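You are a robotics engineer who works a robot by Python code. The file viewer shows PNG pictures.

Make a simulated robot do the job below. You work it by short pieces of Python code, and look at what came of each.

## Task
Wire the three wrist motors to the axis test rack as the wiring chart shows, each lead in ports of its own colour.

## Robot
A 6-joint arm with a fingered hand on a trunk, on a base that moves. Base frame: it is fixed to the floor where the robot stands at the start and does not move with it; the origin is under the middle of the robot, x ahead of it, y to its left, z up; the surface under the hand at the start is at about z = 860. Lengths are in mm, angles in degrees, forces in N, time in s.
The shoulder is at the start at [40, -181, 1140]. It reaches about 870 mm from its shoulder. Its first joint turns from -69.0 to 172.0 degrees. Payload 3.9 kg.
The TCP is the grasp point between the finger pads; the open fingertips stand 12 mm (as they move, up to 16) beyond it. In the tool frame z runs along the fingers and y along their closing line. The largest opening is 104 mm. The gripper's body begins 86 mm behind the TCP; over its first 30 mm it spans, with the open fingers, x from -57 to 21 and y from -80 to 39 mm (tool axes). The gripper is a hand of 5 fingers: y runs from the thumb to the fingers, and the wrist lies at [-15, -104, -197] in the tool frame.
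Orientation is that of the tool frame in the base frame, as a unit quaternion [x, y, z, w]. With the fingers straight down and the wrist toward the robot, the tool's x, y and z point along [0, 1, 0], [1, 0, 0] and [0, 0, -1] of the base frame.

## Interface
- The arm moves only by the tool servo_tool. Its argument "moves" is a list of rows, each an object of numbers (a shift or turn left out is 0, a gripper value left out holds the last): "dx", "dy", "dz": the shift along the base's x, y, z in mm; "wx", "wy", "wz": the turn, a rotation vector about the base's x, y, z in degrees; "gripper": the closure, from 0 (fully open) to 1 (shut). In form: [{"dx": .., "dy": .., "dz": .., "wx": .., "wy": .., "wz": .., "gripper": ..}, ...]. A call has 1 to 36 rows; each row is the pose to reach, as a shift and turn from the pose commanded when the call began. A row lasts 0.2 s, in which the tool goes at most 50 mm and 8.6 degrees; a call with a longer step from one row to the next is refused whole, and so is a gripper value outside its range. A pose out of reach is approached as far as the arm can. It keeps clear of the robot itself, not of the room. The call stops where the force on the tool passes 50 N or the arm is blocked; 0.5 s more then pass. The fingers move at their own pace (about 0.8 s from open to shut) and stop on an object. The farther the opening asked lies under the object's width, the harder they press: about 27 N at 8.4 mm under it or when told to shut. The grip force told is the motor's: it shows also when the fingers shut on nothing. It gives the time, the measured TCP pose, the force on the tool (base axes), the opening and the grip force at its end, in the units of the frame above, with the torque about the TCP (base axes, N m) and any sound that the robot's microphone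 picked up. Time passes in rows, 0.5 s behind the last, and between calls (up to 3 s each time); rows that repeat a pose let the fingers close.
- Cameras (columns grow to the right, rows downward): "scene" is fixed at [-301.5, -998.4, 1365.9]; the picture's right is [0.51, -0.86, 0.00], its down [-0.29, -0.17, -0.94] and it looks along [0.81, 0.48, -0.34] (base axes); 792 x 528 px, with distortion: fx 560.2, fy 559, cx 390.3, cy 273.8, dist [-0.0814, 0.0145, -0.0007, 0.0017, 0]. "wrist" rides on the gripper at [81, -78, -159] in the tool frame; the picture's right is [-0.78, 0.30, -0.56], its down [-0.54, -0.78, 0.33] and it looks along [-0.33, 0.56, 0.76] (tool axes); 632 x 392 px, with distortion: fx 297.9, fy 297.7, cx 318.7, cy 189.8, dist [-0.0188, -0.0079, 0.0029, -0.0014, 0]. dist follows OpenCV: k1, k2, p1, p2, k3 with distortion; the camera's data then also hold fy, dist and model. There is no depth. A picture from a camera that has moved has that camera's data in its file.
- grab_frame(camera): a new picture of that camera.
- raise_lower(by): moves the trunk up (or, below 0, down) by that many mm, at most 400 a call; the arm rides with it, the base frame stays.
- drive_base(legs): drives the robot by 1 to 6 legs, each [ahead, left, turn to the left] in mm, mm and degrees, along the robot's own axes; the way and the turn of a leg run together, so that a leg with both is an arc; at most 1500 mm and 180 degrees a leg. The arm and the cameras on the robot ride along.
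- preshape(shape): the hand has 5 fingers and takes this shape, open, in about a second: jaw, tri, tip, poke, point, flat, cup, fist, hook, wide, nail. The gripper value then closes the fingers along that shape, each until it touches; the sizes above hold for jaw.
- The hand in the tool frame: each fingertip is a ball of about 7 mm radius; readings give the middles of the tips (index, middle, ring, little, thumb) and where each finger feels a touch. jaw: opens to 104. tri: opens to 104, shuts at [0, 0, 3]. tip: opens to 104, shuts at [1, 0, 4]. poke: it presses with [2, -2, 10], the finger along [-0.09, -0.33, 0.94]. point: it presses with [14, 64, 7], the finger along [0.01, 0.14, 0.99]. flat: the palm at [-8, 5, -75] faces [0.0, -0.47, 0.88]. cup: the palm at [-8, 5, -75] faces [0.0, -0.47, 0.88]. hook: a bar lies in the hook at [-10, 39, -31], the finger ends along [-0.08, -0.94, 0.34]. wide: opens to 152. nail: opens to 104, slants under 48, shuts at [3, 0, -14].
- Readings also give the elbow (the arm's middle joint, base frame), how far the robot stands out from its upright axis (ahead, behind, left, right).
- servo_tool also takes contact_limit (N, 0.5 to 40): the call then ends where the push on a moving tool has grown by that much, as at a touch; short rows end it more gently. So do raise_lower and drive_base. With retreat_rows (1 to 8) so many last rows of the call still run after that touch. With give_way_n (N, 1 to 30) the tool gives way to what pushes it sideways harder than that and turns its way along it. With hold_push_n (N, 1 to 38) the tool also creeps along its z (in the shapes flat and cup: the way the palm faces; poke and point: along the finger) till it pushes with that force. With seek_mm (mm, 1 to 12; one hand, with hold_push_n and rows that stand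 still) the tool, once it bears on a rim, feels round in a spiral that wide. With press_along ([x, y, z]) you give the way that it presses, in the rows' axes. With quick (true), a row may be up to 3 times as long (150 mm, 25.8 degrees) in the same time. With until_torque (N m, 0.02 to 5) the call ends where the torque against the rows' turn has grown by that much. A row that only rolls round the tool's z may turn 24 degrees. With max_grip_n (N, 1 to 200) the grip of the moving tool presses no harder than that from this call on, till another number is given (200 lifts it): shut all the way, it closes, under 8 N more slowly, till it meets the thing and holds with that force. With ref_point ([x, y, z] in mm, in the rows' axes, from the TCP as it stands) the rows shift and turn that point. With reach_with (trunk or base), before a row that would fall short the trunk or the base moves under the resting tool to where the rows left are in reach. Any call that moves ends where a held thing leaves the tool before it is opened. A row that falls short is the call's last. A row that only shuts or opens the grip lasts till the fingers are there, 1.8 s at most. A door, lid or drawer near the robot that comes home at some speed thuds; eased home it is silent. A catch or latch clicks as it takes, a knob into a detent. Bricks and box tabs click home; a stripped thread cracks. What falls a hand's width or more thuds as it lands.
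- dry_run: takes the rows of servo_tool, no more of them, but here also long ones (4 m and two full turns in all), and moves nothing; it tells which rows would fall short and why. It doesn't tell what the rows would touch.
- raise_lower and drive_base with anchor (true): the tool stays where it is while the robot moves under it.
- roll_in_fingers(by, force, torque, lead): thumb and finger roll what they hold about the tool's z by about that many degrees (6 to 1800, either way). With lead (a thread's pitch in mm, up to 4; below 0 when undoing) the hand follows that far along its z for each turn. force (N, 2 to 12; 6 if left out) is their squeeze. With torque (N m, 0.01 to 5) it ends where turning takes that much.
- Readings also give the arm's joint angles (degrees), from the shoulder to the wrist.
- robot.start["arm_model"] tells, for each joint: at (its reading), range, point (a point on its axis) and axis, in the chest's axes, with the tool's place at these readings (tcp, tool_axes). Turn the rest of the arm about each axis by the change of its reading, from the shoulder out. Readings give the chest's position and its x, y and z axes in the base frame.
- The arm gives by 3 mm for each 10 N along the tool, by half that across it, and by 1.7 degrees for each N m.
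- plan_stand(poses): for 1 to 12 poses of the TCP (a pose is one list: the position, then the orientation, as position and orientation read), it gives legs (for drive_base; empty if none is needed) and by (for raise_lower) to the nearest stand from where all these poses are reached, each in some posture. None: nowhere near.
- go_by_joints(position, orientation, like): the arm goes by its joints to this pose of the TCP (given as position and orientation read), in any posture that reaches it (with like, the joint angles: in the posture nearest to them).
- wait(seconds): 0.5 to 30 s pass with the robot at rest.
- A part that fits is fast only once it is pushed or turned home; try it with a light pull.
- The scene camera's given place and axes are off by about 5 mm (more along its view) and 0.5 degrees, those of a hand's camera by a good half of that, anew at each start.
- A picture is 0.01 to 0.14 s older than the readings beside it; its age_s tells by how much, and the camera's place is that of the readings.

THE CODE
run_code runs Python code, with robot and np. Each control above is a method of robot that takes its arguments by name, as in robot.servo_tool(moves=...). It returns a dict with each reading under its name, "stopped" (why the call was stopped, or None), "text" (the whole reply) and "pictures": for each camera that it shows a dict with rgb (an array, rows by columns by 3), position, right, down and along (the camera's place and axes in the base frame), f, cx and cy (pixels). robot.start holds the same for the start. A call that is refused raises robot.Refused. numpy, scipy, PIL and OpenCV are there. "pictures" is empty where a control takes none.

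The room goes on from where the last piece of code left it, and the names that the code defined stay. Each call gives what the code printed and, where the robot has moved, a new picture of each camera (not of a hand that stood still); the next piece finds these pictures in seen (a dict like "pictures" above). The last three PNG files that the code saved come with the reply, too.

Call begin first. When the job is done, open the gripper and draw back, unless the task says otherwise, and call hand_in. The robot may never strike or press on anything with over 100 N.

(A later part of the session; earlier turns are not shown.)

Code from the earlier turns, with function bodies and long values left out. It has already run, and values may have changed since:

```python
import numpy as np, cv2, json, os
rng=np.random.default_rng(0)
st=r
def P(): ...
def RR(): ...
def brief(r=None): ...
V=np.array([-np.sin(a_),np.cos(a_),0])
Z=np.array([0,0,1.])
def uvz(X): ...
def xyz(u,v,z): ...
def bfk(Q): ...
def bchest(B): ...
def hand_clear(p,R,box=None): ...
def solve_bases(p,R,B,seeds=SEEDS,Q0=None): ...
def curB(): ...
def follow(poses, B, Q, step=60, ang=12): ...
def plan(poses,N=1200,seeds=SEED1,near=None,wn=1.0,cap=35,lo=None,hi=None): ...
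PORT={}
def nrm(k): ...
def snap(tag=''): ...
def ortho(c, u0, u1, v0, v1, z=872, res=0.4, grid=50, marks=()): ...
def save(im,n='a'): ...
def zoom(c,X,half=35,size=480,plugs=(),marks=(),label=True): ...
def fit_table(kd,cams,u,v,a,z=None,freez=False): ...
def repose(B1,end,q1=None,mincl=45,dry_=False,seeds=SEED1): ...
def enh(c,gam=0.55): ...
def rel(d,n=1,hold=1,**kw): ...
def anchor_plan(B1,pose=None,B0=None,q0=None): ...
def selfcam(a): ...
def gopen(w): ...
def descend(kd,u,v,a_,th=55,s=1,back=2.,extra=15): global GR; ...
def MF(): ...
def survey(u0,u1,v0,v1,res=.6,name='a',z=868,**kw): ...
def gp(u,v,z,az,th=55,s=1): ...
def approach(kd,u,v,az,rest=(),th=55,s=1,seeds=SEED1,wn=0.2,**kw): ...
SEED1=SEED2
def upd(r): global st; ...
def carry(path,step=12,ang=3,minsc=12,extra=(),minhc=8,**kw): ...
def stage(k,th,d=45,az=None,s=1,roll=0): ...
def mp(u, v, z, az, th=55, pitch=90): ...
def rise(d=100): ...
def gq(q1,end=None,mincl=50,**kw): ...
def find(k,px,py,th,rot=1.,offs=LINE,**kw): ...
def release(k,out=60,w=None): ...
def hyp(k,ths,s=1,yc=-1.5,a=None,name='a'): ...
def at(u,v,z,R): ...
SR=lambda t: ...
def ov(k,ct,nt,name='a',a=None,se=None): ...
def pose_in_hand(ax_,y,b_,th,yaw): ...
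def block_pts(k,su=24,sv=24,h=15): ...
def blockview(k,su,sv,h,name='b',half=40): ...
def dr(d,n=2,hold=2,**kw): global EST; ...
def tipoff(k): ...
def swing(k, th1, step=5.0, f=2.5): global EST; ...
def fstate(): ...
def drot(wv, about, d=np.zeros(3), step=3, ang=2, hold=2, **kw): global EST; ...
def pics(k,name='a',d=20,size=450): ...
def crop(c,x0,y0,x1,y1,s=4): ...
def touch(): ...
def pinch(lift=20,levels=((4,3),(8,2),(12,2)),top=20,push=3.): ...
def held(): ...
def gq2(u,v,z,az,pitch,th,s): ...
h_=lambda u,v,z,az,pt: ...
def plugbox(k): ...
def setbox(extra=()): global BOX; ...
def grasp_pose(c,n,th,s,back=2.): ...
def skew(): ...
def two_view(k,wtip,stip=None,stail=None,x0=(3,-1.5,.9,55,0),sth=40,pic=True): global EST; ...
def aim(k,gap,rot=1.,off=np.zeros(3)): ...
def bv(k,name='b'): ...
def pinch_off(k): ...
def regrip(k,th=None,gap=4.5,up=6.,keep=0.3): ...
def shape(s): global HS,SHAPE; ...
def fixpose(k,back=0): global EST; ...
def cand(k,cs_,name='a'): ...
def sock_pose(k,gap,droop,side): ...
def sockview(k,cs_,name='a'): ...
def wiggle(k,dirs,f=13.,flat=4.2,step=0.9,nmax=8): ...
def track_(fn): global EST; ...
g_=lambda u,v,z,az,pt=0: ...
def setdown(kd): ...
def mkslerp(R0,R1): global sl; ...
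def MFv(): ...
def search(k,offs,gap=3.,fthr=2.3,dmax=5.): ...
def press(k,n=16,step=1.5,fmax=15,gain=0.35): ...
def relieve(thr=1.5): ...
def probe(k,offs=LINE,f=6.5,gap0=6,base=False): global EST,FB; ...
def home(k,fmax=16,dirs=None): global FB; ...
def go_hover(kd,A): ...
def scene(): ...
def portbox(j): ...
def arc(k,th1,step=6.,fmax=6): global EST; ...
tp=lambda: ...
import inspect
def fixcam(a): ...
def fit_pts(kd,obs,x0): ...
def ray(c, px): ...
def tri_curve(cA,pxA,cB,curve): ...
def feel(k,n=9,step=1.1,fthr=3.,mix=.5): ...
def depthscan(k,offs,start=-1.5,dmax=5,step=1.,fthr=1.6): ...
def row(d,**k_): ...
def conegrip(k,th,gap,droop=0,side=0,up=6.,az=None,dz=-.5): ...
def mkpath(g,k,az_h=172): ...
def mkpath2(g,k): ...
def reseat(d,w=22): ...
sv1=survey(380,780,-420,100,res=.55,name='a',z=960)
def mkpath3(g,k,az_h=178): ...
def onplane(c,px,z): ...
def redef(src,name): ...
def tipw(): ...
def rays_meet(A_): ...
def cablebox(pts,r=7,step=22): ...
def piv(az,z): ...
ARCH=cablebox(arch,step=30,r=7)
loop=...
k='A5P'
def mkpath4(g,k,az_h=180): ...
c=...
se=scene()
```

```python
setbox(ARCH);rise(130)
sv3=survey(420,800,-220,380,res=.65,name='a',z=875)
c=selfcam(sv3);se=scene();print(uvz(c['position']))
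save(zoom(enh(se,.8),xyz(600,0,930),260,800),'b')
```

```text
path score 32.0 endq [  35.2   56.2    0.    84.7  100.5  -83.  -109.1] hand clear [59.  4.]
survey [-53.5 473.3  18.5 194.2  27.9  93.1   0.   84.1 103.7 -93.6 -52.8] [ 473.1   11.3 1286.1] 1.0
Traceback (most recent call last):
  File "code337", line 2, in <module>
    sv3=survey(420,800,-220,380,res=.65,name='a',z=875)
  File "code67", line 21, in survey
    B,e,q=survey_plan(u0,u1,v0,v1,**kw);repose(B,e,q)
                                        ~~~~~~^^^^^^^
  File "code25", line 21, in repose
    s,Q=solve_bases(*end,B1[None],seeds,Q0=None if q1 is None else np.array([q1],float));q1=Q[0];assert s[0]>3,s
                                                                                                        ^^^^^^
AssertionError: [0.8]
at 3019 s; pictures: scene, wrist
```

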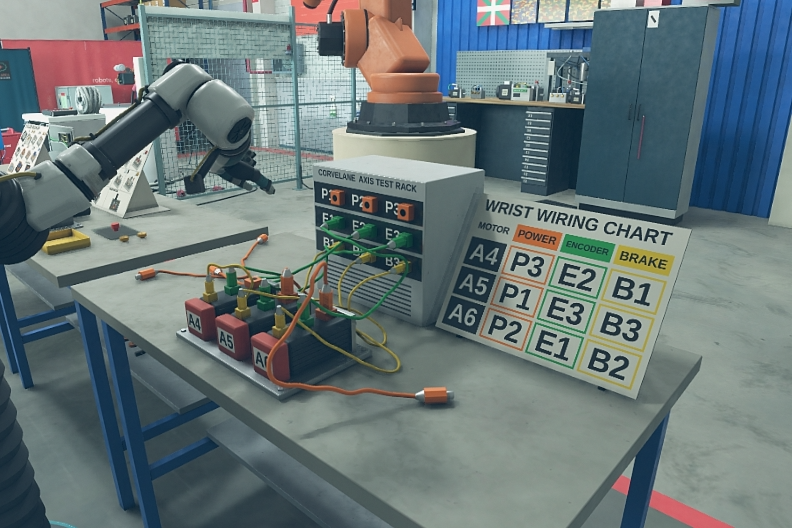

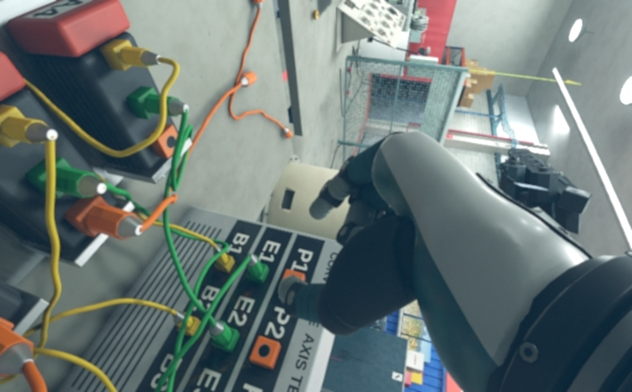

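```python
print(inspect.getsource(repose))
def viewat(e,box,z=875,res=.65,name='a'):
    B,Q,sc=plan([e],N=1200,wn=.3);assert sc>10;repose(B,e,Q,mincl=50)
    a=snap('sv');save(ortho(a,*box,z=z,res=res),name);return a
sv3=viewat((sv1['tcp']+xyz(-40,300,0),sv1['R']),(400,930,-260,430),res=.7)
c=selfcam(sv3);se=scene();print(uvz(c['position']))
save(zoom(enh(se,.8),xyz(600,0,930),260,800),'b')
```

```text
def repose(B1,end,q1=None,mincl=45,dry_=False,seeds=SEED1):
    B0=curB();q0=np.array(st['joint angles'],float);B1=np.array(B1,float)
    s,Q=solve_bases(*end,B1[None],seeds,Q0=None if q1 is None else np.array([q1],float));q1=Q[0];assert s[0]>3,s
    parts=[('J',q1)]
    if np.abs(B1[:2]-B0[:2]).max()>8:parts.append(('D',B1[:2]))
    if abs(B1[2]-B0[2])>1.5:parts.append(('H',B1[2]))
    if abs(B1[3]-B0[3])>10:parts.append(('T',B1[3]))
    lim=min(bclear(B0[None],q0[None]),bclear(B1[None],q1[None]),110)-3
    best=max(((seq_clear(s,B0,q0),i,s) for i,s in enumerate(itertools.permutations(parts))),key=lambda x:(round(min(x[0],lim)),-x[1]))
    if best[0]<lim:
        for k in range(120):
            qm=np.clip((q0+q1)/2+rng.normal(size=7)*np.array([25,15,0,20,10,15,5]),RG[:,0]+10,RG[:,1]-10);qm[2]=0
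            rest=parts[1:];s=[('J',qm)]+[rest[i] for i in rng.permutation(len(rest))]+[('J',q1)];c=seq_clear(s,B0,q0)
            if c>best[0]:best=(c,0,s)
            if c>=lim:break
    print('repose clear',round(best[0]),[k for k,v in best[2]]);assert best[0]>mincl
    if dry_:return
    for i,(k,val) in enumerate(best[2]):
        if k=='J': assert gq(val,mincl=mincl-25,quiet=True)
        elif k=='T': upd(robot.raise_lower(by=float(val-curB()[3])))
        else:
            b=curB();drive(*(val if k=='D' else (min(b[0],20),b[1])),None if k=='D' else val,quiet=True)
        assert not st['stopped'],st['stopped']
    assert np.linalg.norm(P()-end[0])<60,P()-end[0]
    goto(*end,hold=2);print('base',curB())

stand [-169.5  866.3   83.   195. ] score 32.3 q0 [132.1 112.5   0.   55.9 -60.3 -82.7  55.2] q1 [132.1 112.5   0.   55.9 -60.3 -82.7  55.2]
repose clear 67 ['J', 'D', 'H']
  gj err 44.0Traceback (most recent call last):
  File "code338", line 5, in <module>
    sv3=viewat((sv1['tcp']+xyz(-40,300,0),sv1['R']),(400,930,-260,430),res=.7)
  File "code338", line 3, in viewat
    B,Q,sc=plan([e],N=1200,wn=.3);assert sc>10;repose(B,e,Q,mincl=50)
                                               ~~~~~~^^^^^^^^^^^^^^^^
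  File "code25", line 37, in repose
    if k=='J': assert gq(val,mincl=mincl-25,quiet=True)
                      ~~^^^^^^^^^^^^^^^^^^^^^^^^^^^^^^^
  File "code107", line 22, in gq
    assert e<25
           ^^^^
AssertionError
at 3022 s; pictures: scene, wrist
```

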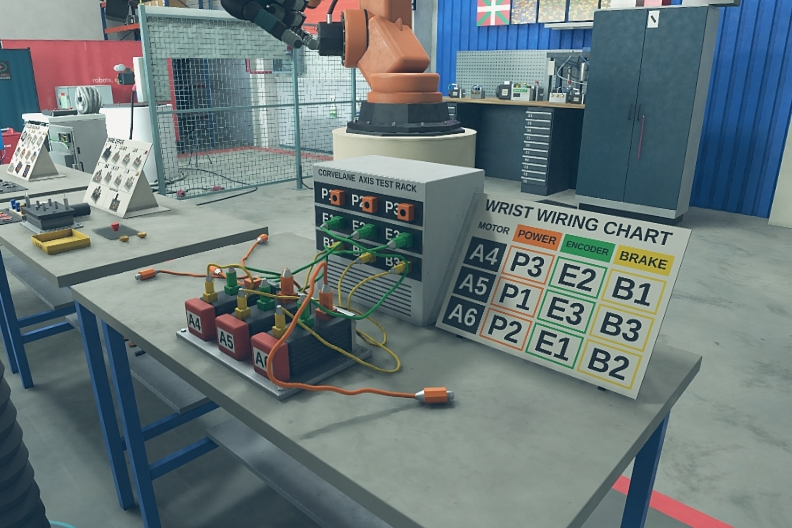

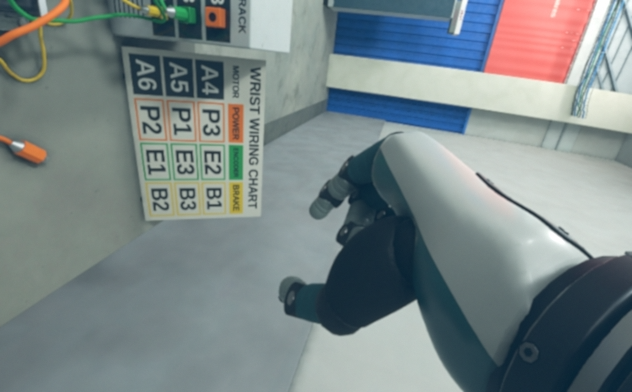

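```python
brief(); print(curB(),uvz(P()),st['stopped'])
e=(sv1['tcp']+xyz(-10,280,-20),sv1['R'])
B,Q,sc=plan([e],N=1200,wn=.1,lo=[-200,500,-30,100],hi=[0,850,10,195],seeds=np.array([[70,5,0,45,-35,-95,92.]]))
repose(B,e,Q,mincl=50,dry_=True)
```

```text
p [259.3, -544.9, 1403.9] F [0.4, -0.1, -0.1] T [0.03, -0.01, 0.02] w 43.4 gf 0.0 q [15.2, 106.7, 0.0, 80.9, 99.3, -46.4, -59.0] 
[-51.5 241.5  -2.9 192.7] [ 360.2 -484.2 1403.9] None
stand [-100.6  850.   -16.9  195. ] score 24.8 q0 [ 78.7   1.8   0.   28.4 -34.7 -90.2  95.1] q1 [ 78.7   1.8   0.   28.4 -34.7 -90.2  95.1]
repose clear 116 ['D', 'H', 'J']
at 3022 s; pictures: none, as the robot has not moved
```

```python
e=(sv1['tcp']+xyz(-10,230,-20),sv1['R'])
B,Q,sc=plan([e],N=1200,wn=.1,lo=[-200,500,-30,100],hi=[0,760,10,195],seeds=np.array([[70,5,0,45,-35,-95,92.]]))
repose(B,e,Q,mincl=50)
sv3=snap('sv');save(ortho(sv3,400,930,-260,430,z=875,res=.7),'a')
c=selfcam(sv3);se=scene();print(uvz(c['position']))
save(zoom(enh(se,.8),xyz(600,0,930),260,800),'b')
```

```text
stand [-138.8  760.   -10.9  195. ] score 23.6 q0 [ 79.8   3.5   0.   25.8 -35.6 -91.4  99.4] q1 [ 79.8   3.5   0.   25.8 -35.6 -91.4  99.4]
repose clear 112 ['D', 'J', 'H']
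  gj err 0.8  gj err 0.2  gj err 0.3  gj err 0.8
p [507.1, 166.1, 1212.5] F [-0.28, -0.1, 0.25] T [0.03, 0.0, 0.03] w 43.4 gf 0.1 q [79.7, 3.8, 0.0, 27.4, -35.4, -92.3, 98.3] 
base [-139.1  765.2  -10.9  193.9]
[ 509.   316.9 1394.2]
at 3037 s; pictures: scene, wrist, a.png, b.png
```

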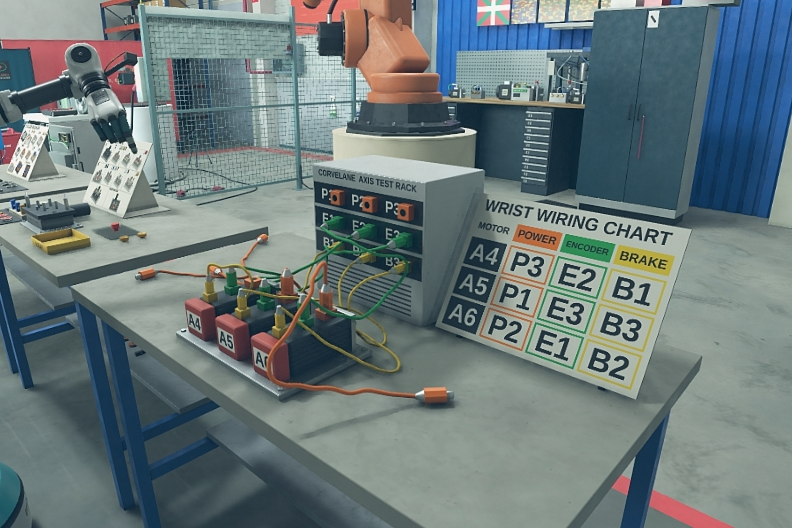

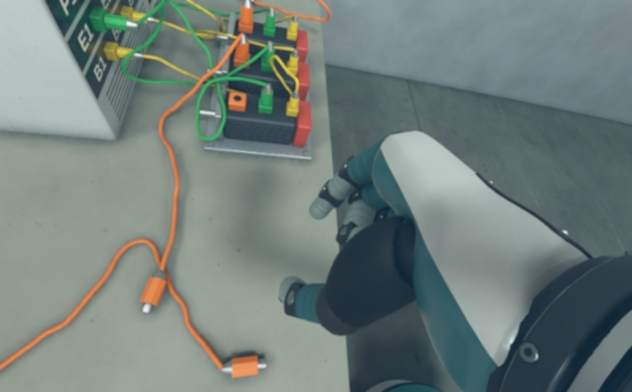

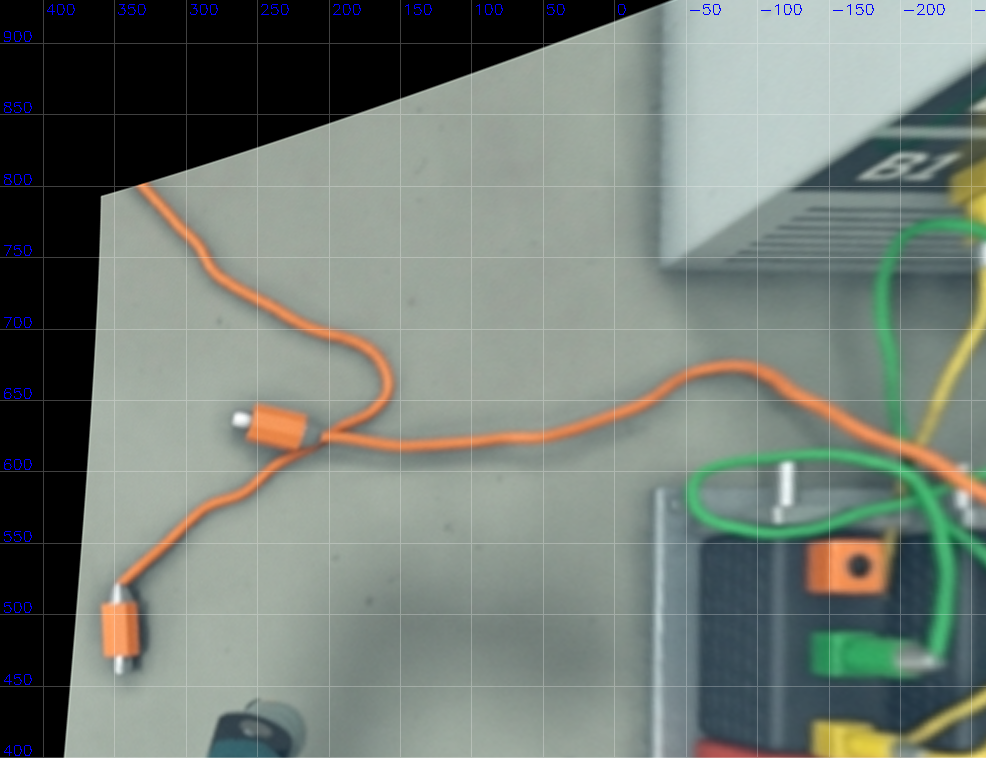

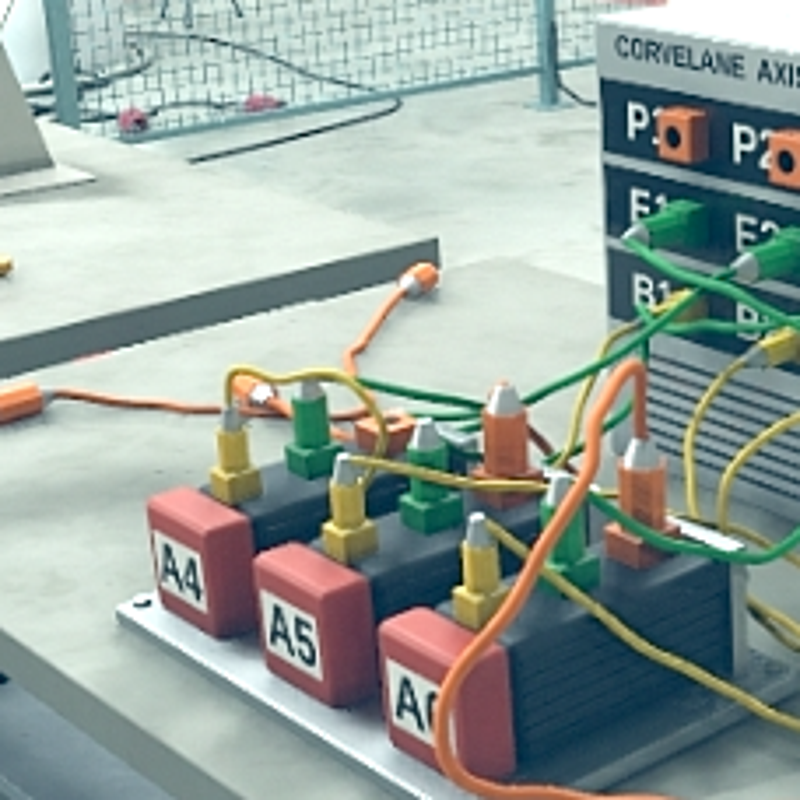

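```python
k='P1';x,(cc,n)=fit_table('P',[c],632,235,80);print(x);g=tuple(x[:3])
loopb=cablebox(loop,step=30,r=5);setbox(ARCH+loopb)
def mkpath5(g,k):
    return [gp(g[0]+25,g[1]-15,915,g[2]-15,50),gp(720,170,960,35,50),gp(710,70,1050,10,52),gp(680,-30,1120,0,55),stage(k,55,22)]
path=mkpath5(g,k);print([int(hand_clear(*x)[0]) for x in path])
A=approach('P',*g,rest=path[:2],th=50,s=1,N=2500,wn=.05)
A2=approach('P',*g,rest=path+[stage(k,60,-18)],th=50,s=1,N=2500,wn=.05)
if A2[2]>24:A=A2
if A[2]>18:
    go_hover('P',A)
    a=snap();c=selfcam(a);x,(cc,n)=fit_table('P',[c],*g);print(x,MF())
    save(np.hstack([zoom(enh(c,.8),cc,70,480),zoom(enh(c,.8),cc,70,480,[('P',cc,n)])]),'a')
```

```text
[632.  236.9  75.1 873.1]
[52, 97, 79, 63, 58]
hand clear [10. 12.]
stand [-128.1  201.2   41.1  119.8] score 50.2 q0 [ 24.2  40.8   0.   92.9  26.4 -64.8  72.2] q1 [ 37.8  27.7   0.   60.2 -14.8 -61.3 103.4]
hand clear [10. 12.]
stand [ -0.4 411.8  10.7 195. ] score 31.7 q0 [ 20.3  23.7   0.   96.8  35.4 -65.1  42.8] q1 [ 58.7  32.5   0.   36.7 -15.4 -65.   90.4]
repose clear 138 ['J', 'D', 'H', 'J']
  q err 0.4
  q err 0.3
p [663.3, 106.8, 1026.3] F [-0.03, 0.11, 0.61] T [-0.01, 0.02, 0.02] w 43.4 gf 0.1 q [20.7, 22.8, 0.0, 97.8, 34.0, -66.7, 43.3] 
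base [ -1.7 413.8  10.3 192.2]
path score 43.7 endq [ 13.8  20.7   0.   87.2  37.2 -51.1  33.7] hand clear [50. 12.]
[630.2 237.1  76.5 873.1] [ 0.1 -0.1 -0.2]
at 3052 s; pictures: scene, wrist, a.png
```

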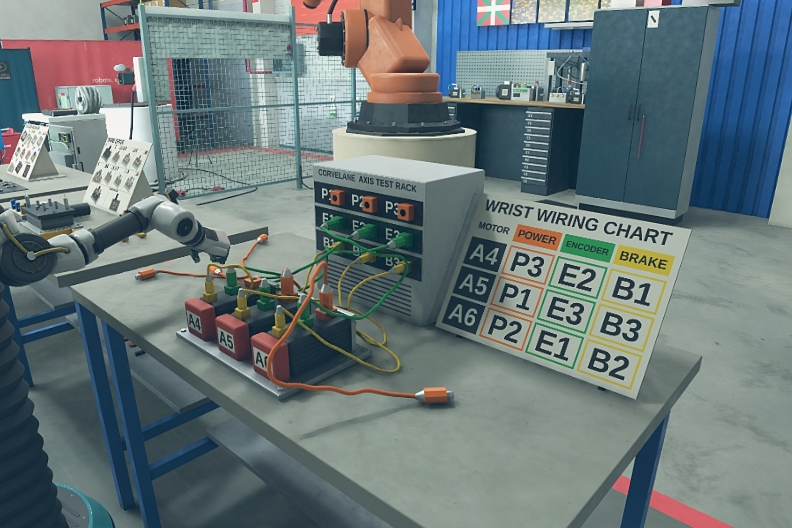

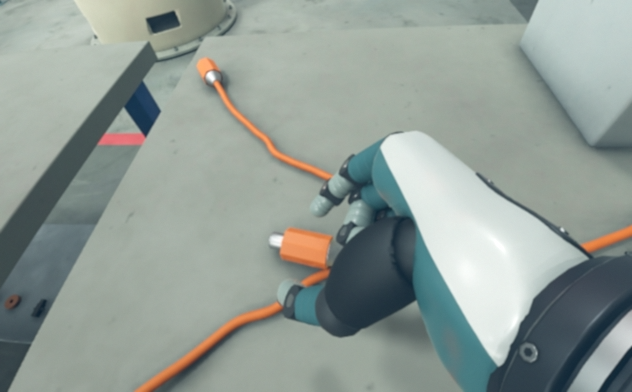

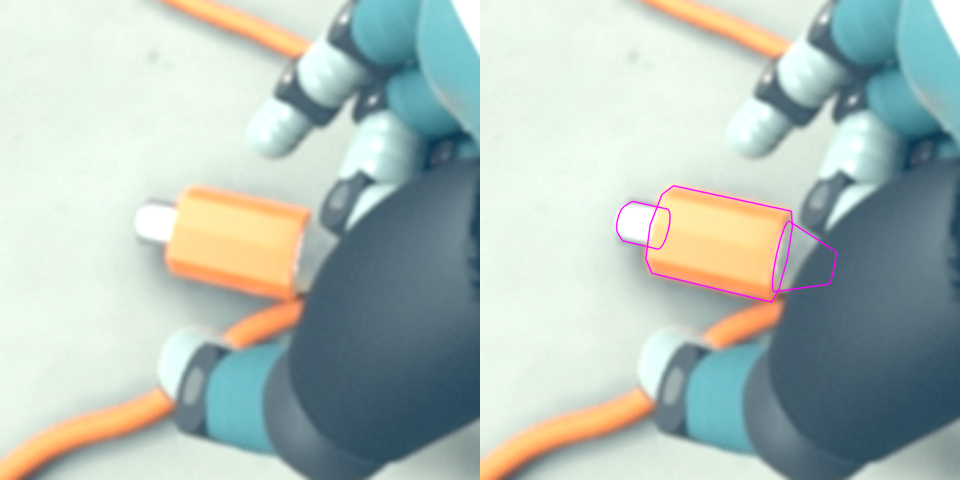

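```python
g=tuple(x[:3]);descend('P',*g,th=50,s=1,back=1.,extra=9);print(MF(),touch())
if np.linalg.norm(MFv())<1.5 and not st['stopped']:
    pinch(top=14,push=0,up=3.)
```

```text
plug [630.2 237.1  76.5 873.1]
plug [630.4 235.8  77.2 873.1]
[-0.5 -0.3  0. ] []
touch z [872.1 906.1 874.4] [] [0.9, 0.6, 0.9]
4 17.9 4.2 878.6 [ 1.2 34.4  1.5] [ 0.4 -1.4  4. ]
8 15.6 8.1 878.7 [ 0.  34.1  2.5] [ 0.1 -0.8  4.2]
12 15.7 11.3 878.7 [-0.3 32.6  0.9] [-0.  -1.6  3.4]
13.0 15.8 13.0 881.1 [-0.3 32.6  0.9] [-0.  -1.6  3.4]
14 17.0 13.6 881.2 [-0.3 32.6  0.9] [-0.  -1.6  3.4]
[-0.3 32.6  0.9] [-0.  -1.6  3.4]
p [661.4, 106.7, 901.5] F [-0.34, -0.04, -0.5] T [-0.04, 0.01, 0.0] w 16.8 gf 14.2 q [18.5, 19.1, 0.0, 80.4, 38.9, -52.2, 29.0] 
   > touch: [[-0.5, 11.3, 3.7], -, -, -, [-0.6, -13.1, 3.8]]
in hand [-0.5 -3.3  1.1 49.9 -0.5]
['touch: [[0.6, 11.6, 4.2], -, -, -, [0.0, -13.2, 2.9]]'] 16.8 13.5
at 3068 s; pictures: scene, wrist, a.png
```

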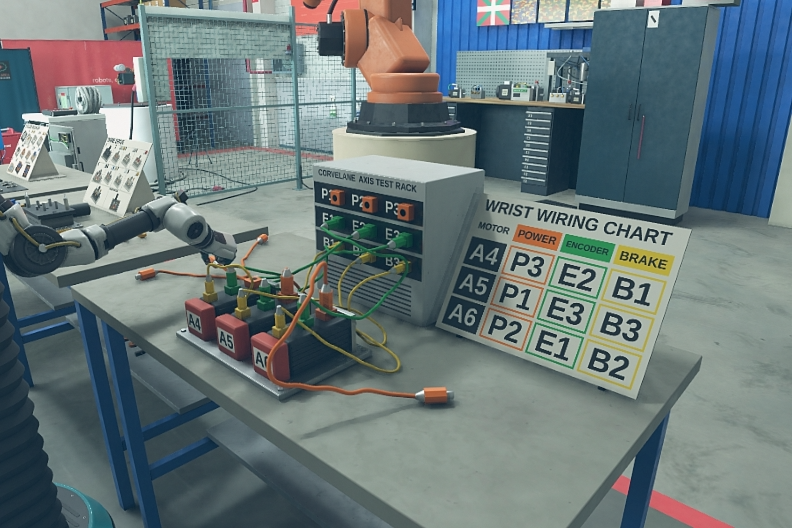

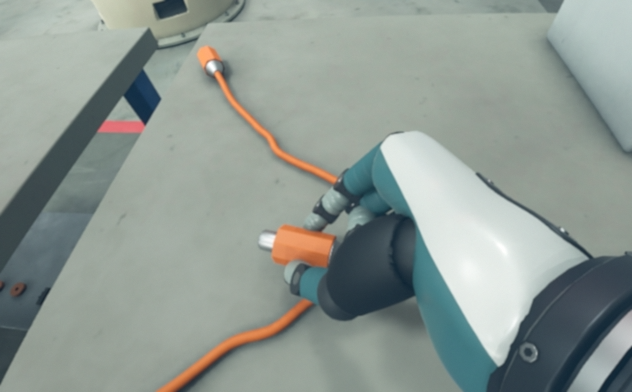

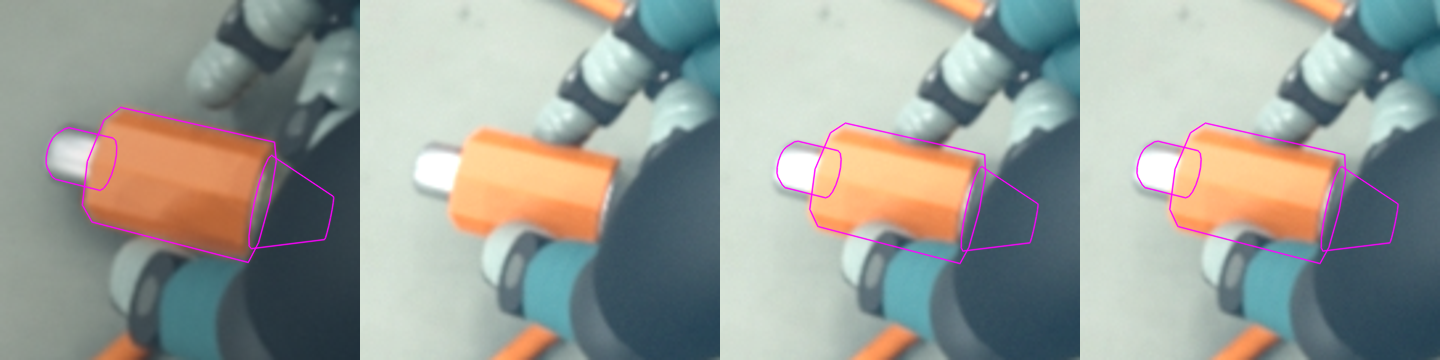

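```python
pth=[gp(700,232,915,68,50),gp(795,190,900,56,50)]
ok=carry(pth,extra=[gp(795,190,873,56,50)],minsc=16,thr=22,minhc=2);print(ok)
if ok:
    rel(-45*Z,22,contact_limit=2.5);W=24.3
    upd(robot.servo_tool(moves=[{'gripper':gopen(w)} for w in(W-6,W-2,W+2,W+8,W+14,W+20,W+20)]));rel(40*Z,3,hold=3)
    a=snap();c=selfcam(a);x,(cc,n)=fit_table('P',[c],795,190,56);print(x)
    save(np.hstack([zoom(enh(c,.8),cc,70,480),zoom(enh(c,.8),cc,70,480,[('P',cc,n)])]),'a')
```

```text
restand [ 20.  393.3  17.7 120.3] covers 6 / 6 score 44.2
anchor score 41.2 1 ((3,), (0, 1), (2,)) [  6.   34.1   0.  102.8  38.8 -54.3  51.6]
base [ 22.  390.4  17.5 122.2] drift [1.4 0.7 2.1] q [6.2, 33.3, 0.0, 103.6, 37.7, -55.6, 51.9] w 16.8
p [815.7, 29.0, 901.6] F [-0.32, -0.19, -0.47] T [0.0, 0.03, 0.0] w 16.8 gf 14.3 q [35.6, 22.0, 0.0, 62.3, 16.5, -45.9, 56.0] 
   > touch: [[-0.3, 11.0, 3.7], -, -, -, [-0.2, -12.9, 3.0]]
True
[795.5 191.4  55.  873.1]
at 3085 s; pictures: scene, wrist, a.png
```

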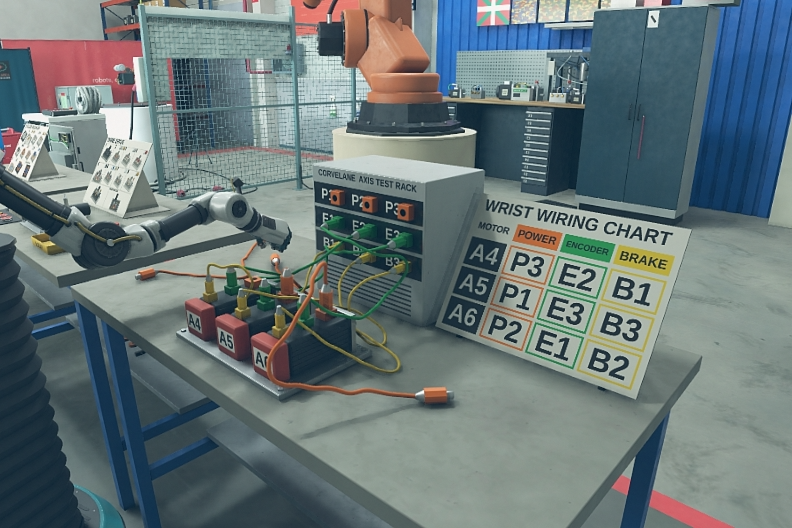

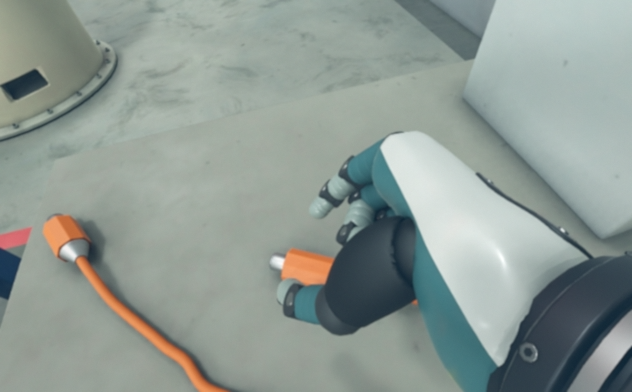

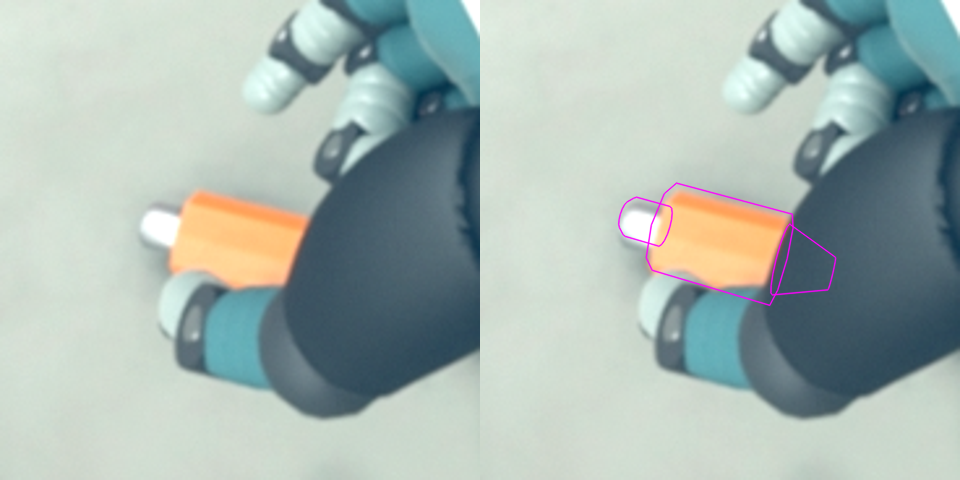

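```python
O3=(795.5,191.4,55)
k='A4P';c3_=selfcam(sv3);x,_=fit_table('P',[c3_],490,347,180);print(x);g=tuple(x[:3])
SE3=np.vstack([SEED1,[[30,40,0,80,60,-85,-50],[10,60,0,80,90,-80,-80]]])
res_={}
for th in(50,58):
    res_[th]=approach('P',*g,rest=[mp(500,300,1000,180,th,45)],th=th,s=1,N=2500,wn=.05,seeds=SE3)
```

```text
[491.  346.3 182.5 873.1]
hand clear [10. 12.]
stand [ 20.  -38.9  77.4 195. ] score 26.6 q0 [ 22.1  49.3   0.   79.4  93.1 -79.7  -7.4] q1 [ -4.1  54.5   0.  117.2  45.4 -65.6   9.3]
hand clear [18.  0.]
stand [ -9.5 -24.2  73.6 195. ] score 28.7 q0 [ 27.1  44.9   0.   79.1  82.8 -84.  -11. ] q1 [  2.   44.2   0.  115.3  35.8 -72.5  -2.5]
at 3085 s; pictures: none, as the robot has not moved
```

```python
A=res_[50];rise(140);go_hover('P',A)
a=snap();c=selfcam(a);x,(cc,n)=fit_table('P',[c],*g);print(x,MF())
save(np.hstack([zoom(enh(c,.8),cc,70,480),zoom(enh(c,.8),cc,70,480,[('P',cc,n)])]),'a')
```

```text
path score 45.5 endq [ 43.6  26.1   0.   77.2  18.2 -68.5  58.9] hand clear [66. 12.]
repose clear 71 ['J', 'D', 'T', 'H', 'J']
  q err 0.7
  q err 0.4
p [553.7, 245.6, 1024.9] F [0.32, 0.02, -0.1] T [0.0, 0.0, 0.01] w 44.1 gf 0.0 q [20.5, 50.6, 0.0, 81.4, 94.0, -78.5, -6.4] 
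base [ 16.1 -38.   77.6 194.9]
path score 34.4 endq [ 23.   42.5   0.   60.3  89.9 -78.3 -26.1] hand clear [50. 12.]
[489.2 342.9 182.4 873.1] [-0.1 -0.2 -0.1]
at 3104 s; pictures: scene, wrist, a.png
```

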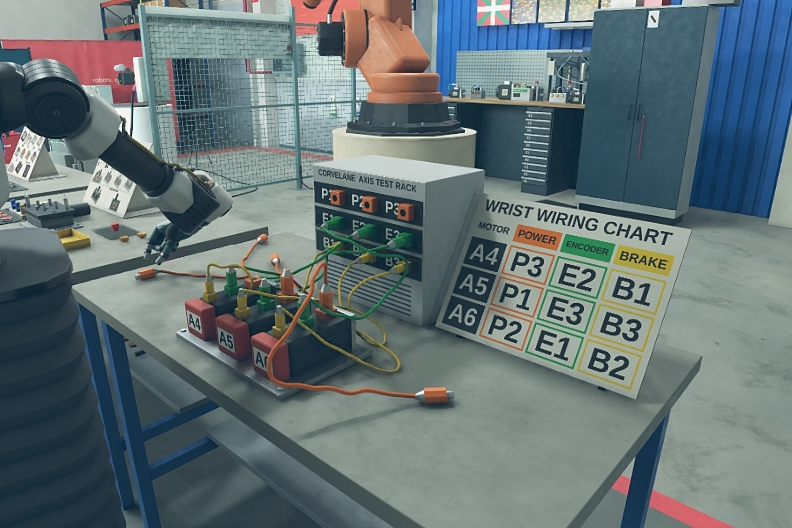

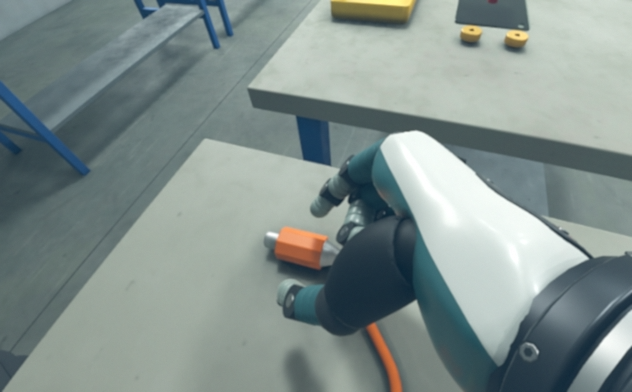

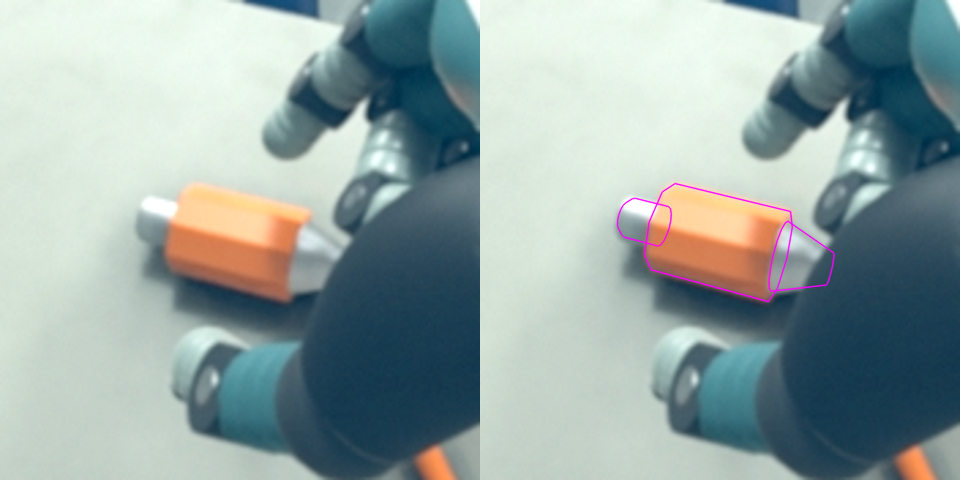

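```python
g=tuple(x[:3]);descend('P',*g,th=50,s=1,back=4.,extra=13);print(MF(),touch())
if np.linalg.norm(MFv())<1.5 and not st['stopped']:
    pinch(top=14,push=0,up=3.)
```

```text
plug [489.2 342.9 182.4 873.1]
plug [490.4 344.2 182.4 873.1]
[-0.3  0.1  0.2] []
touch z [868.  901.8 869.8] ['touch: [[-5.4, 26.3, 10.7], -, -, -, -]'] [0.7, -0.4, 2.3]
4 16.6 4.0 874.4 [ 0.1 35.8  2.1] [ 0.2 -2.1  3.6]
8 16.5 8.4 874.3 [ 0.7 33.3  2. ] [-0.2 -0.8  3.6]
12 15.9 11.7 874.3 [ 0.7 33.3  2. ] [-0.2 -0.8  3.6]
13.0 16.1 13.0 878.4 [ 0.7 33.3  2. ] [-0.2 -0.8  3.6]
14 16.0 13.5 878.4 [ 0.7 33.3  2. ] [-0.2 -0.8  3.6]
[-0.6 33.1  1.3] [ 1.3 -1.2  3.4]
p [552.8, 239.5, 898.6] F [-0.23, -0.58, 0.14] T [-0.01, -0.01, 0.0] w 16.6 gf 14.1 q [24.4, 39.2, 0.0, 59.6, 85.2, -78.4, -24.8] 
   > touch: [[1.2, 10.7, 4.6], -, -, -, [0.9, -12.9, 3.0]]
in hand [ 4.5 -1.3  1.  50.  -1.6]
['touch: [[0.9, 10.1, 4.6], -, -, -, [2.2, -13.7, 2.3]]'] 16.5 14.2
at 3122 s; pictures: scene, wrist, a.png
```

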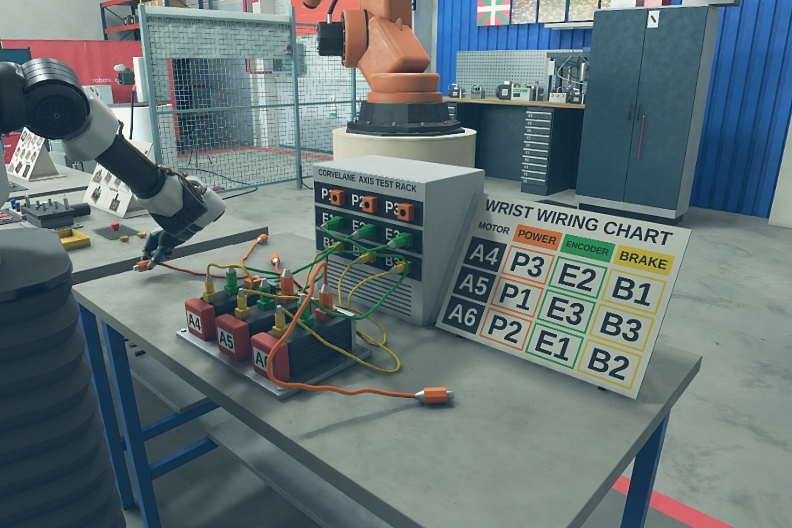

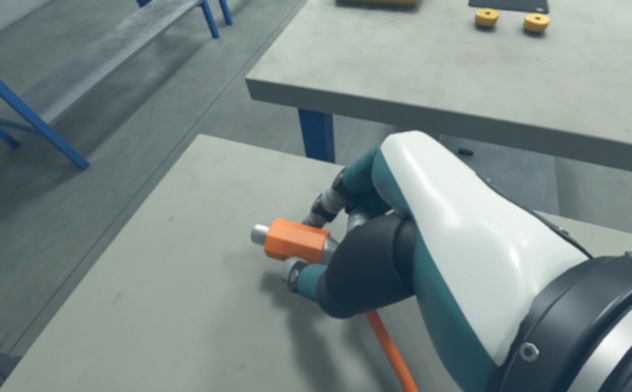

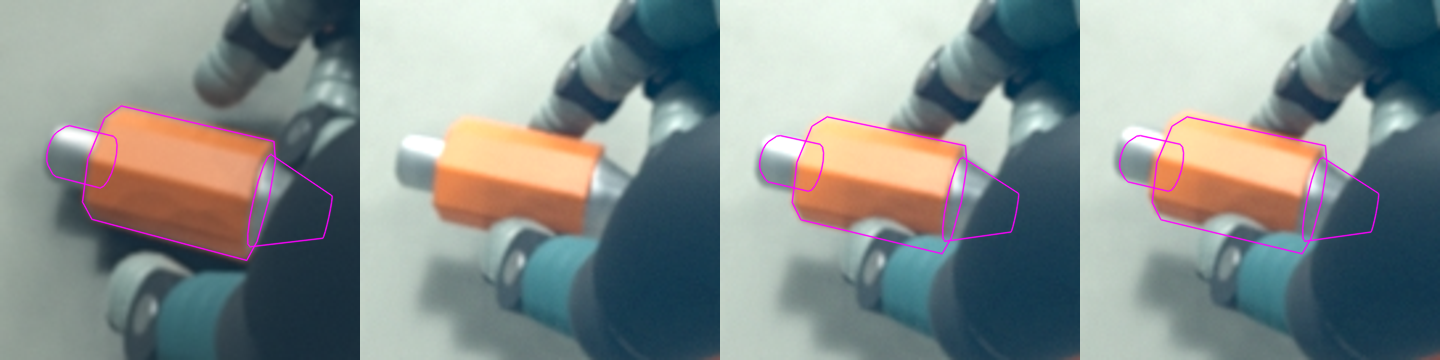

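```python
import inspect
print(brief() if callable(brief) else None)
print(k, curB())
```

```text
p [552.6, 239.8, 898.6] F [-0.13, 0.03, -0.49] T [0.01, 0.0, 0.04] w 16.5 gf 14.2 q [24.4, 39.2, 0.0, 59.5, 85.2, -78.4, -24.8] 
   > touch: [[0.9, 10.1, 4.6], -, -, -, [2.2, -13.7, 2.3]]
None
A4P [ 16.2 -38.   77.6 194.9]
at 3122 s; pictures: none, as the robot has not moved
```

```python
r=carry([mp(500,300,1000,180,50,45),mp(520,100,1110,180,50,90),mp(528,-60,1110,180,48,90),stage(k,48,35,180)],extra=[stage(k,50,-22,180)],minsc=18,thr=24,minhc=2)
print(r); brief(); print(curB())
```

```text
restand [  17.8 -209.7   67.   195. ] covers 7 / 18 score 26.1
anchor score 24.8 1 ((0, 1), (2,), (3,)) [ 57.4   8.9   0.   38.   32.2 -69.6 -31. ]
base [  18.6 -204.8   66.8  195.3] drift [2.7 3.7 1. ] q [54.4, 8.4, 0.0, 44.3, 30.7, -71.4, -28.2] w 16.5
restand [-156.8 -343.6   66.9  195. ] covers 10 / 10 score 39.1
anchor score 25.6 1 ((0, 1), (2,), (3,)) [ 43.3  15.2   0.   72.1  -4.9 -59.3 -45.1]
base [-157.2 -346.4   66.8  195.4] drift [0.5 0.3 0. ] q [42.9, 14.4, 0.0, 73.9, -6.1, -60.4, -44.9] w 15.5
p [496.2, -193.3, 1033.3] F [-0.28, 0.13, -0.52] T [0.0, -0.03, 0.01] w 15.1 gf 14.2 q [1.1, 45.5, 0.0, 104.2, 12.5, -52.7, -21.0] 
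   > touch: [[0.5, 11.8, 4.0], -, -, -, [0.2, -12.2, 3.2]]
True
p [496.2, -193.3, 1033.3] F [-0.28, 0.13, -0.52] T [0.0, -0.03, 0.01] w 15.1 gf 14.2 q [1.1, 45.5, 0.0, 104.2, 12.5, -52.7, -21.0] 
   > touch: [[0.5, 11.8, 4.0], -, -, -, [0.2, -12.2, 3.2]]
[-157.1 -346.3   66.8  195.5]
at 3150 s; pictures: scene, wrist
```

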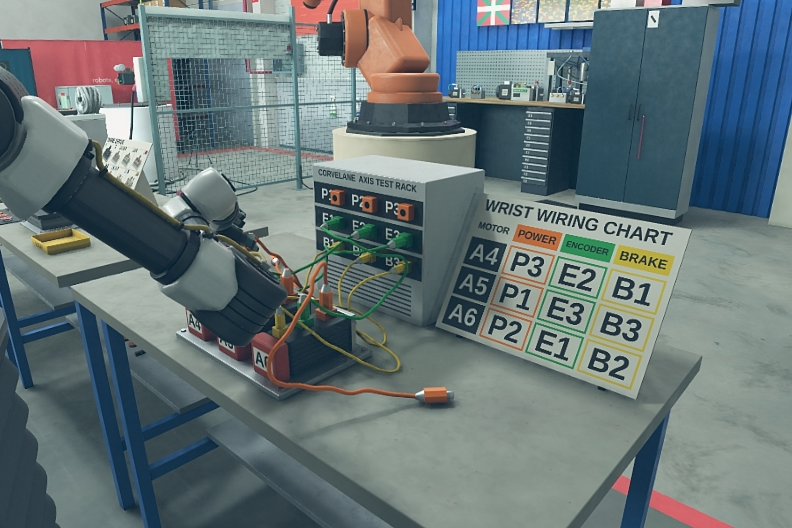

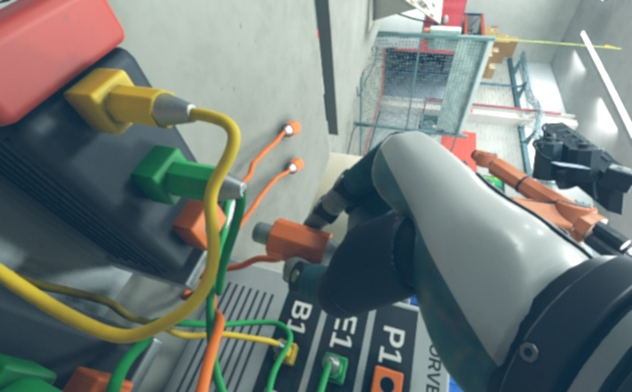

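```python
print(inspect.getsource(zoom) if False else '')
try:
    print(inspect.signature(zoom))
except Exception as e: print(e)
im=seen['scene']['rgb']
from PIL import Image
Image.fromarray(im[130:420,60:450]).resize((1170,870),Image.LANCZOS).save('z.png')
print(st.get('elbow'), st.keys())
```

```text
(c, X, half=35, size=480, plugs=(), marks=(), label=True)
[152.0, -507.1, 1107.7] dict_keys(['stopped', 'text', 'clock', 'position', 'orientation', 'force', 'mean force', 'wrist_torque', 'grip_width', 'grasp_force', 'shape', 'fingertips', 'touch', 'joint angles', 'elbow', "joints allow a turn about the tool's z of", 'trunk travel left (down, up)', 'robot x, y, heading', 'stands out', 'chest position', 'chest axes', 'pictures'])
at 3150 s; pictures: z.png
```

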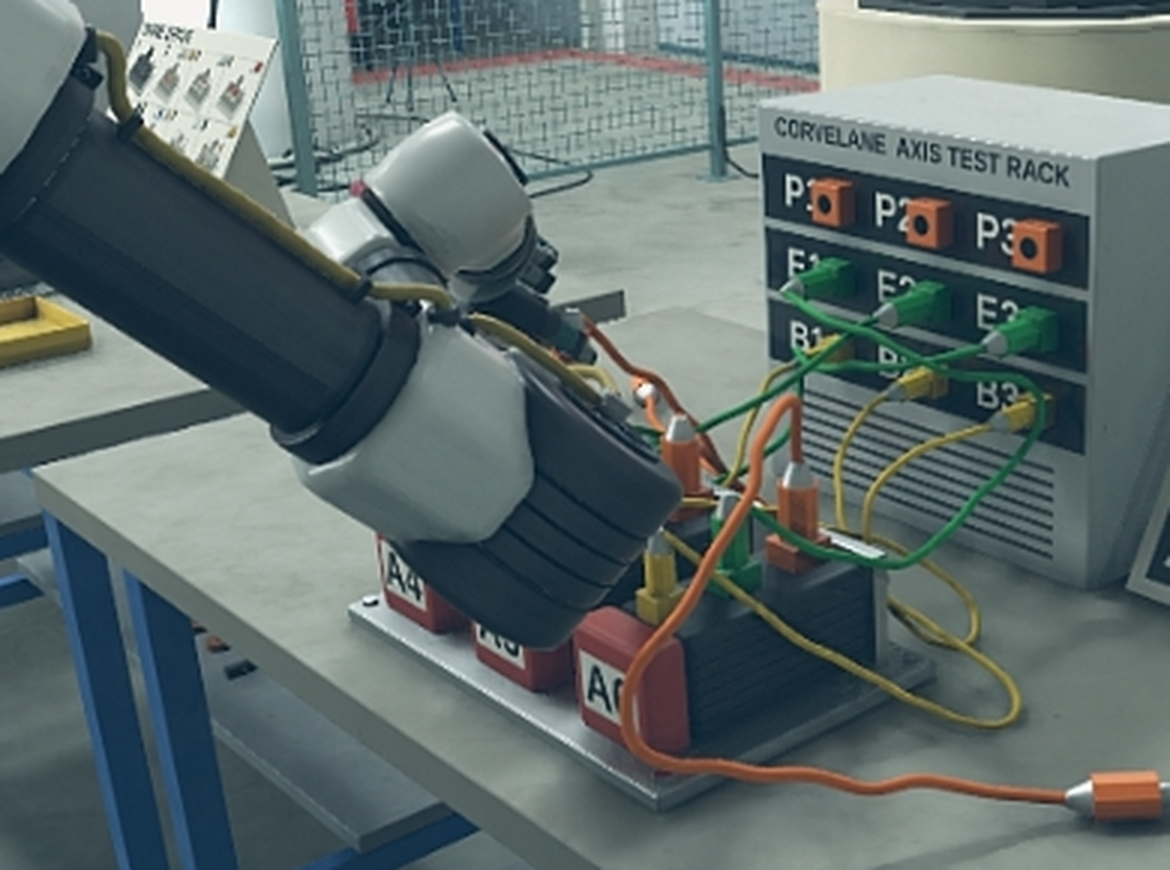

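```python
q0=np.array(st['joint angles'],float)
B0=curB()
out=solve_bases(P(),RR(),B0[None],Q0=q0[None])
print([np.shape(o) for o in out], out)
ps,axs=bfk(q0[None])[:2] if False else (None,None)
o=bfk(q0[None]); print([np.shape(x) for x in o])
o2=bchest(B0[None]); print([np.shape(x) for x in o2], o2)
print(st['chest position'],st['chest axes'])
o3=follow([(P(),RR())],B0[None],q0[None]); print(o3)
print(anchor_plan(np.array([-100,-200,60,195.])))
```

```text
[(1,), (1, 7)] (array([41.9]), array([[  2. ,  45.2,   0. , 102.1,  13.7, -51.2, -22.4]]))
[(1, 3), (1, 3, 3), (1, 6, 3), (1, 6, 3)]
[(1, 3), (1, 3, 3)] (array([[-236.6, -335.9, 1338.7]]), array([[[ 0.6, -0.8,  0. ],
        [ 0.8,  0.6,  0. ],
        [-0. ,  0. ,  1. ]]]))
[-229.6, -337.8, 1338.7] [[0.5619, 0.8272, -0.0013], [-0.8272, 0.5619, 0.0037], [0.0038, -0.001, 1.0]]
(array([41.9]), array([[  2. ,  45.2,   0. , 102.1,  13.7, -51.2, -22.4]]))
(np.float64(-99.0), 1, ((0, 1), (2,), (3,)), array([0., 0., 0., 0., 0., 0., 0.]))
at 3150 s; pictures: none, as the robot has not moved
```

```python
CPs=np.array([-301.5,-998.4,1365.9])
def armW(B,Q):
    cp,cR=bchest(B); t,Rt,ps,axs=bfk(Q)
    Pw=cp[:,None]+np.einsum('nij,nkj->nki',cR,ps)
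    return Pw
Pw=armW(B0[None],q0[None]); print(Pw, st['elbow'])
def los_clear(B,Q,X):
    Pw=armW(B,Q); d=nrm(X-CPs)
    out=np.full(len(B),999.)
    ch=[(1,2),(2,3),(3,4)]
    for a_,b_ in [(0,1),(1,2),(2,3),(3,4)]:
        for t in np.linspace(0,1,6):
            Y=Pw[:,a_]*(1-t)+Pw[:,b_]*t-CPs
            dd=np.linalg.norm(Y-np.outer(Y@d,d),axis=1)
            out=np.minimum(out,dd)
    return out
Xt=PORT[k]+20*Z
print(los_clear(B0[None],q0[None],Xt))
N=1500
Bs=np.c_[rng.uniform(-200,20,N),rng.uniform(-450,50,N),rng.uniform(20,100,N),np.full(N,195.)]
sc,Q=solve_bases(P(),RR(),Bs,Q0=np.tile(q0,(N,1)))
e=stage(k,50,-22,180)
sc2,Q2=solve_bases(e[0],e[1],Bs,Q0=Q)
lc=los_clear(Bs,Q,Xt)
ok=(np.minimum(sc,sc2)>22)
idx=np.argsort(-np.where(ok,np.minimum(lc,150)+0.5*np.minimum(sc,sc2),-99))[:10]
for i in idx: print(Bs[i].round(),sc[i].round(),sc2[i].round(),lc[i].round(),Q[i].round())
```

```text
[[[-125.7 -363.6 1340.1]
  [ -68.2 -403.  1340.3]
  [ 146.4 -508.9 1109.9]
  [ 206.8 -427.3 1108.1]
  [ 333.4 -269.4 1181.1]
  [ 372.1 -243.5 1151.9]]] [152.0, -507.1, 1107.7]
[614.3]
[-191.  -39.   28.  195.] 50.0 49.0 810.0 [ 22.  30.   0.  94.  47. -59. -78.]
[-182. -436.   69.  195.] 55.0 49.0 546.0 [ 22.  32.   0.  84.  10. -53. -37.]
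[-191. -401.   67.  195.] 57.0 49.0 575.0 [ 19.  35.   0.  87.  14. -52. -38.]
[-189. -445.   73.  195.] 59.0 49.0 551.0 [ 17.  39.   0.  85.  12. -51. -30.]
[-180.  -17.   26.  195.] 49.0 49.0 815.0 [ 21.  31.   0.  95.  49. -60. -79.]
[-150. -419.   68.  195.] 51.0 48.0 561.0 [ 17.  31.   0.  93.   8. -56. -34.]
[-197. -313.   63.  195.] 48.0 49.0 640.0 [  7.  45.   0.  96.  21. -48. -33.]
[-185.  -44.   27.  195.] 50.0 48.0 812.0 [ 23.  28.   0.  94.  45. -61. -78.]
[-191. -450.   75.  195.] 58.0 47.0 552.0 [ 14.  43.   0.  85.  13. -49. -26.]
[-181. -308.   54.  195.] 50.0 46.0 633.0 [ 20.  27.   0.  94.  18. -56. -50.]
at 3150 s; pictures: none, as the robot has not moved
```

```python
print(PORT[k])
Xt=xyz(*PORT[k])+20*Z if abs(PORT[k][1]+91)<5 else PORT[k]+20*Z
print(Xt, CPs, globals().get('CP'))
print(los_clear(B0[None],q0[None],Xt))
lc=los_clear(Bs,Q,Xt)
idx=np.argsort(-np.where(ok,np.minimum(lc,130)+0.5*np.minimum(sc,sc2)-0.03*np.linalg.norm((Bs-B0)*[1,1,4,0],axis=1),-99))[:10]
for i in idx: print(Bs[i].round(),sc[i].round(),sc2[i].round(),lc[i].round(),Q[i].round())
```

```text
[ 499.9 -192.3  959.5]
[ 499.9 -192.3  979.5] [-301.5 -998.4 1365.9] [  78.7  -78.  -160.4]
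[614.3]
[-191. -401.   67.  195.] 57.0 49.0 575.0 [ 19.  35.   0.  87.  14. -52. -38.]
[-197. -313.   63.  195.] 48.0 49.0 640.0 [  7.  45.   0.  96.  21. -48. -33.]
[-182. -436.   69.  195.] 55.0 49.0 546.0 [ 22.  32.   0.  84.  10. -53. -37.]
[-150. -419.   68.  195.] 51.0 48.0 561.0 [ 17.  31.   0.  93.   8. -56. -34.]
[-157. -362.   66.  195.] 45.0 47.0 611.0 [  8.  39.   0.  99.  13. -54. -29.]
[-189. -445.   73.  195.] 59.0 49.0 551.0 [ 17.  39.   0.  85.  12. -51. -30.]
[-133. -383.   63.  195.] 46.0 45.0 582.0 [ 16.  26.   0.  98.   7. -59. -38.]
[-143. -355.   62.  195.] 44.0 49.0 607.0 [ 13.  31.   0. 100.  11. -57. -37.]
[-177. -335.   67.  195.] 44.0 46.0 614.0 [ -1.  51.   0. 100.  17. -47. -19.]
[-181. -308.   54.  195.] 50.0 46.0 633.0 [ 20.  27.   0.  94.  18. -56. -50.]
at 3150 s; pictures: none, as the robot has not moved
```

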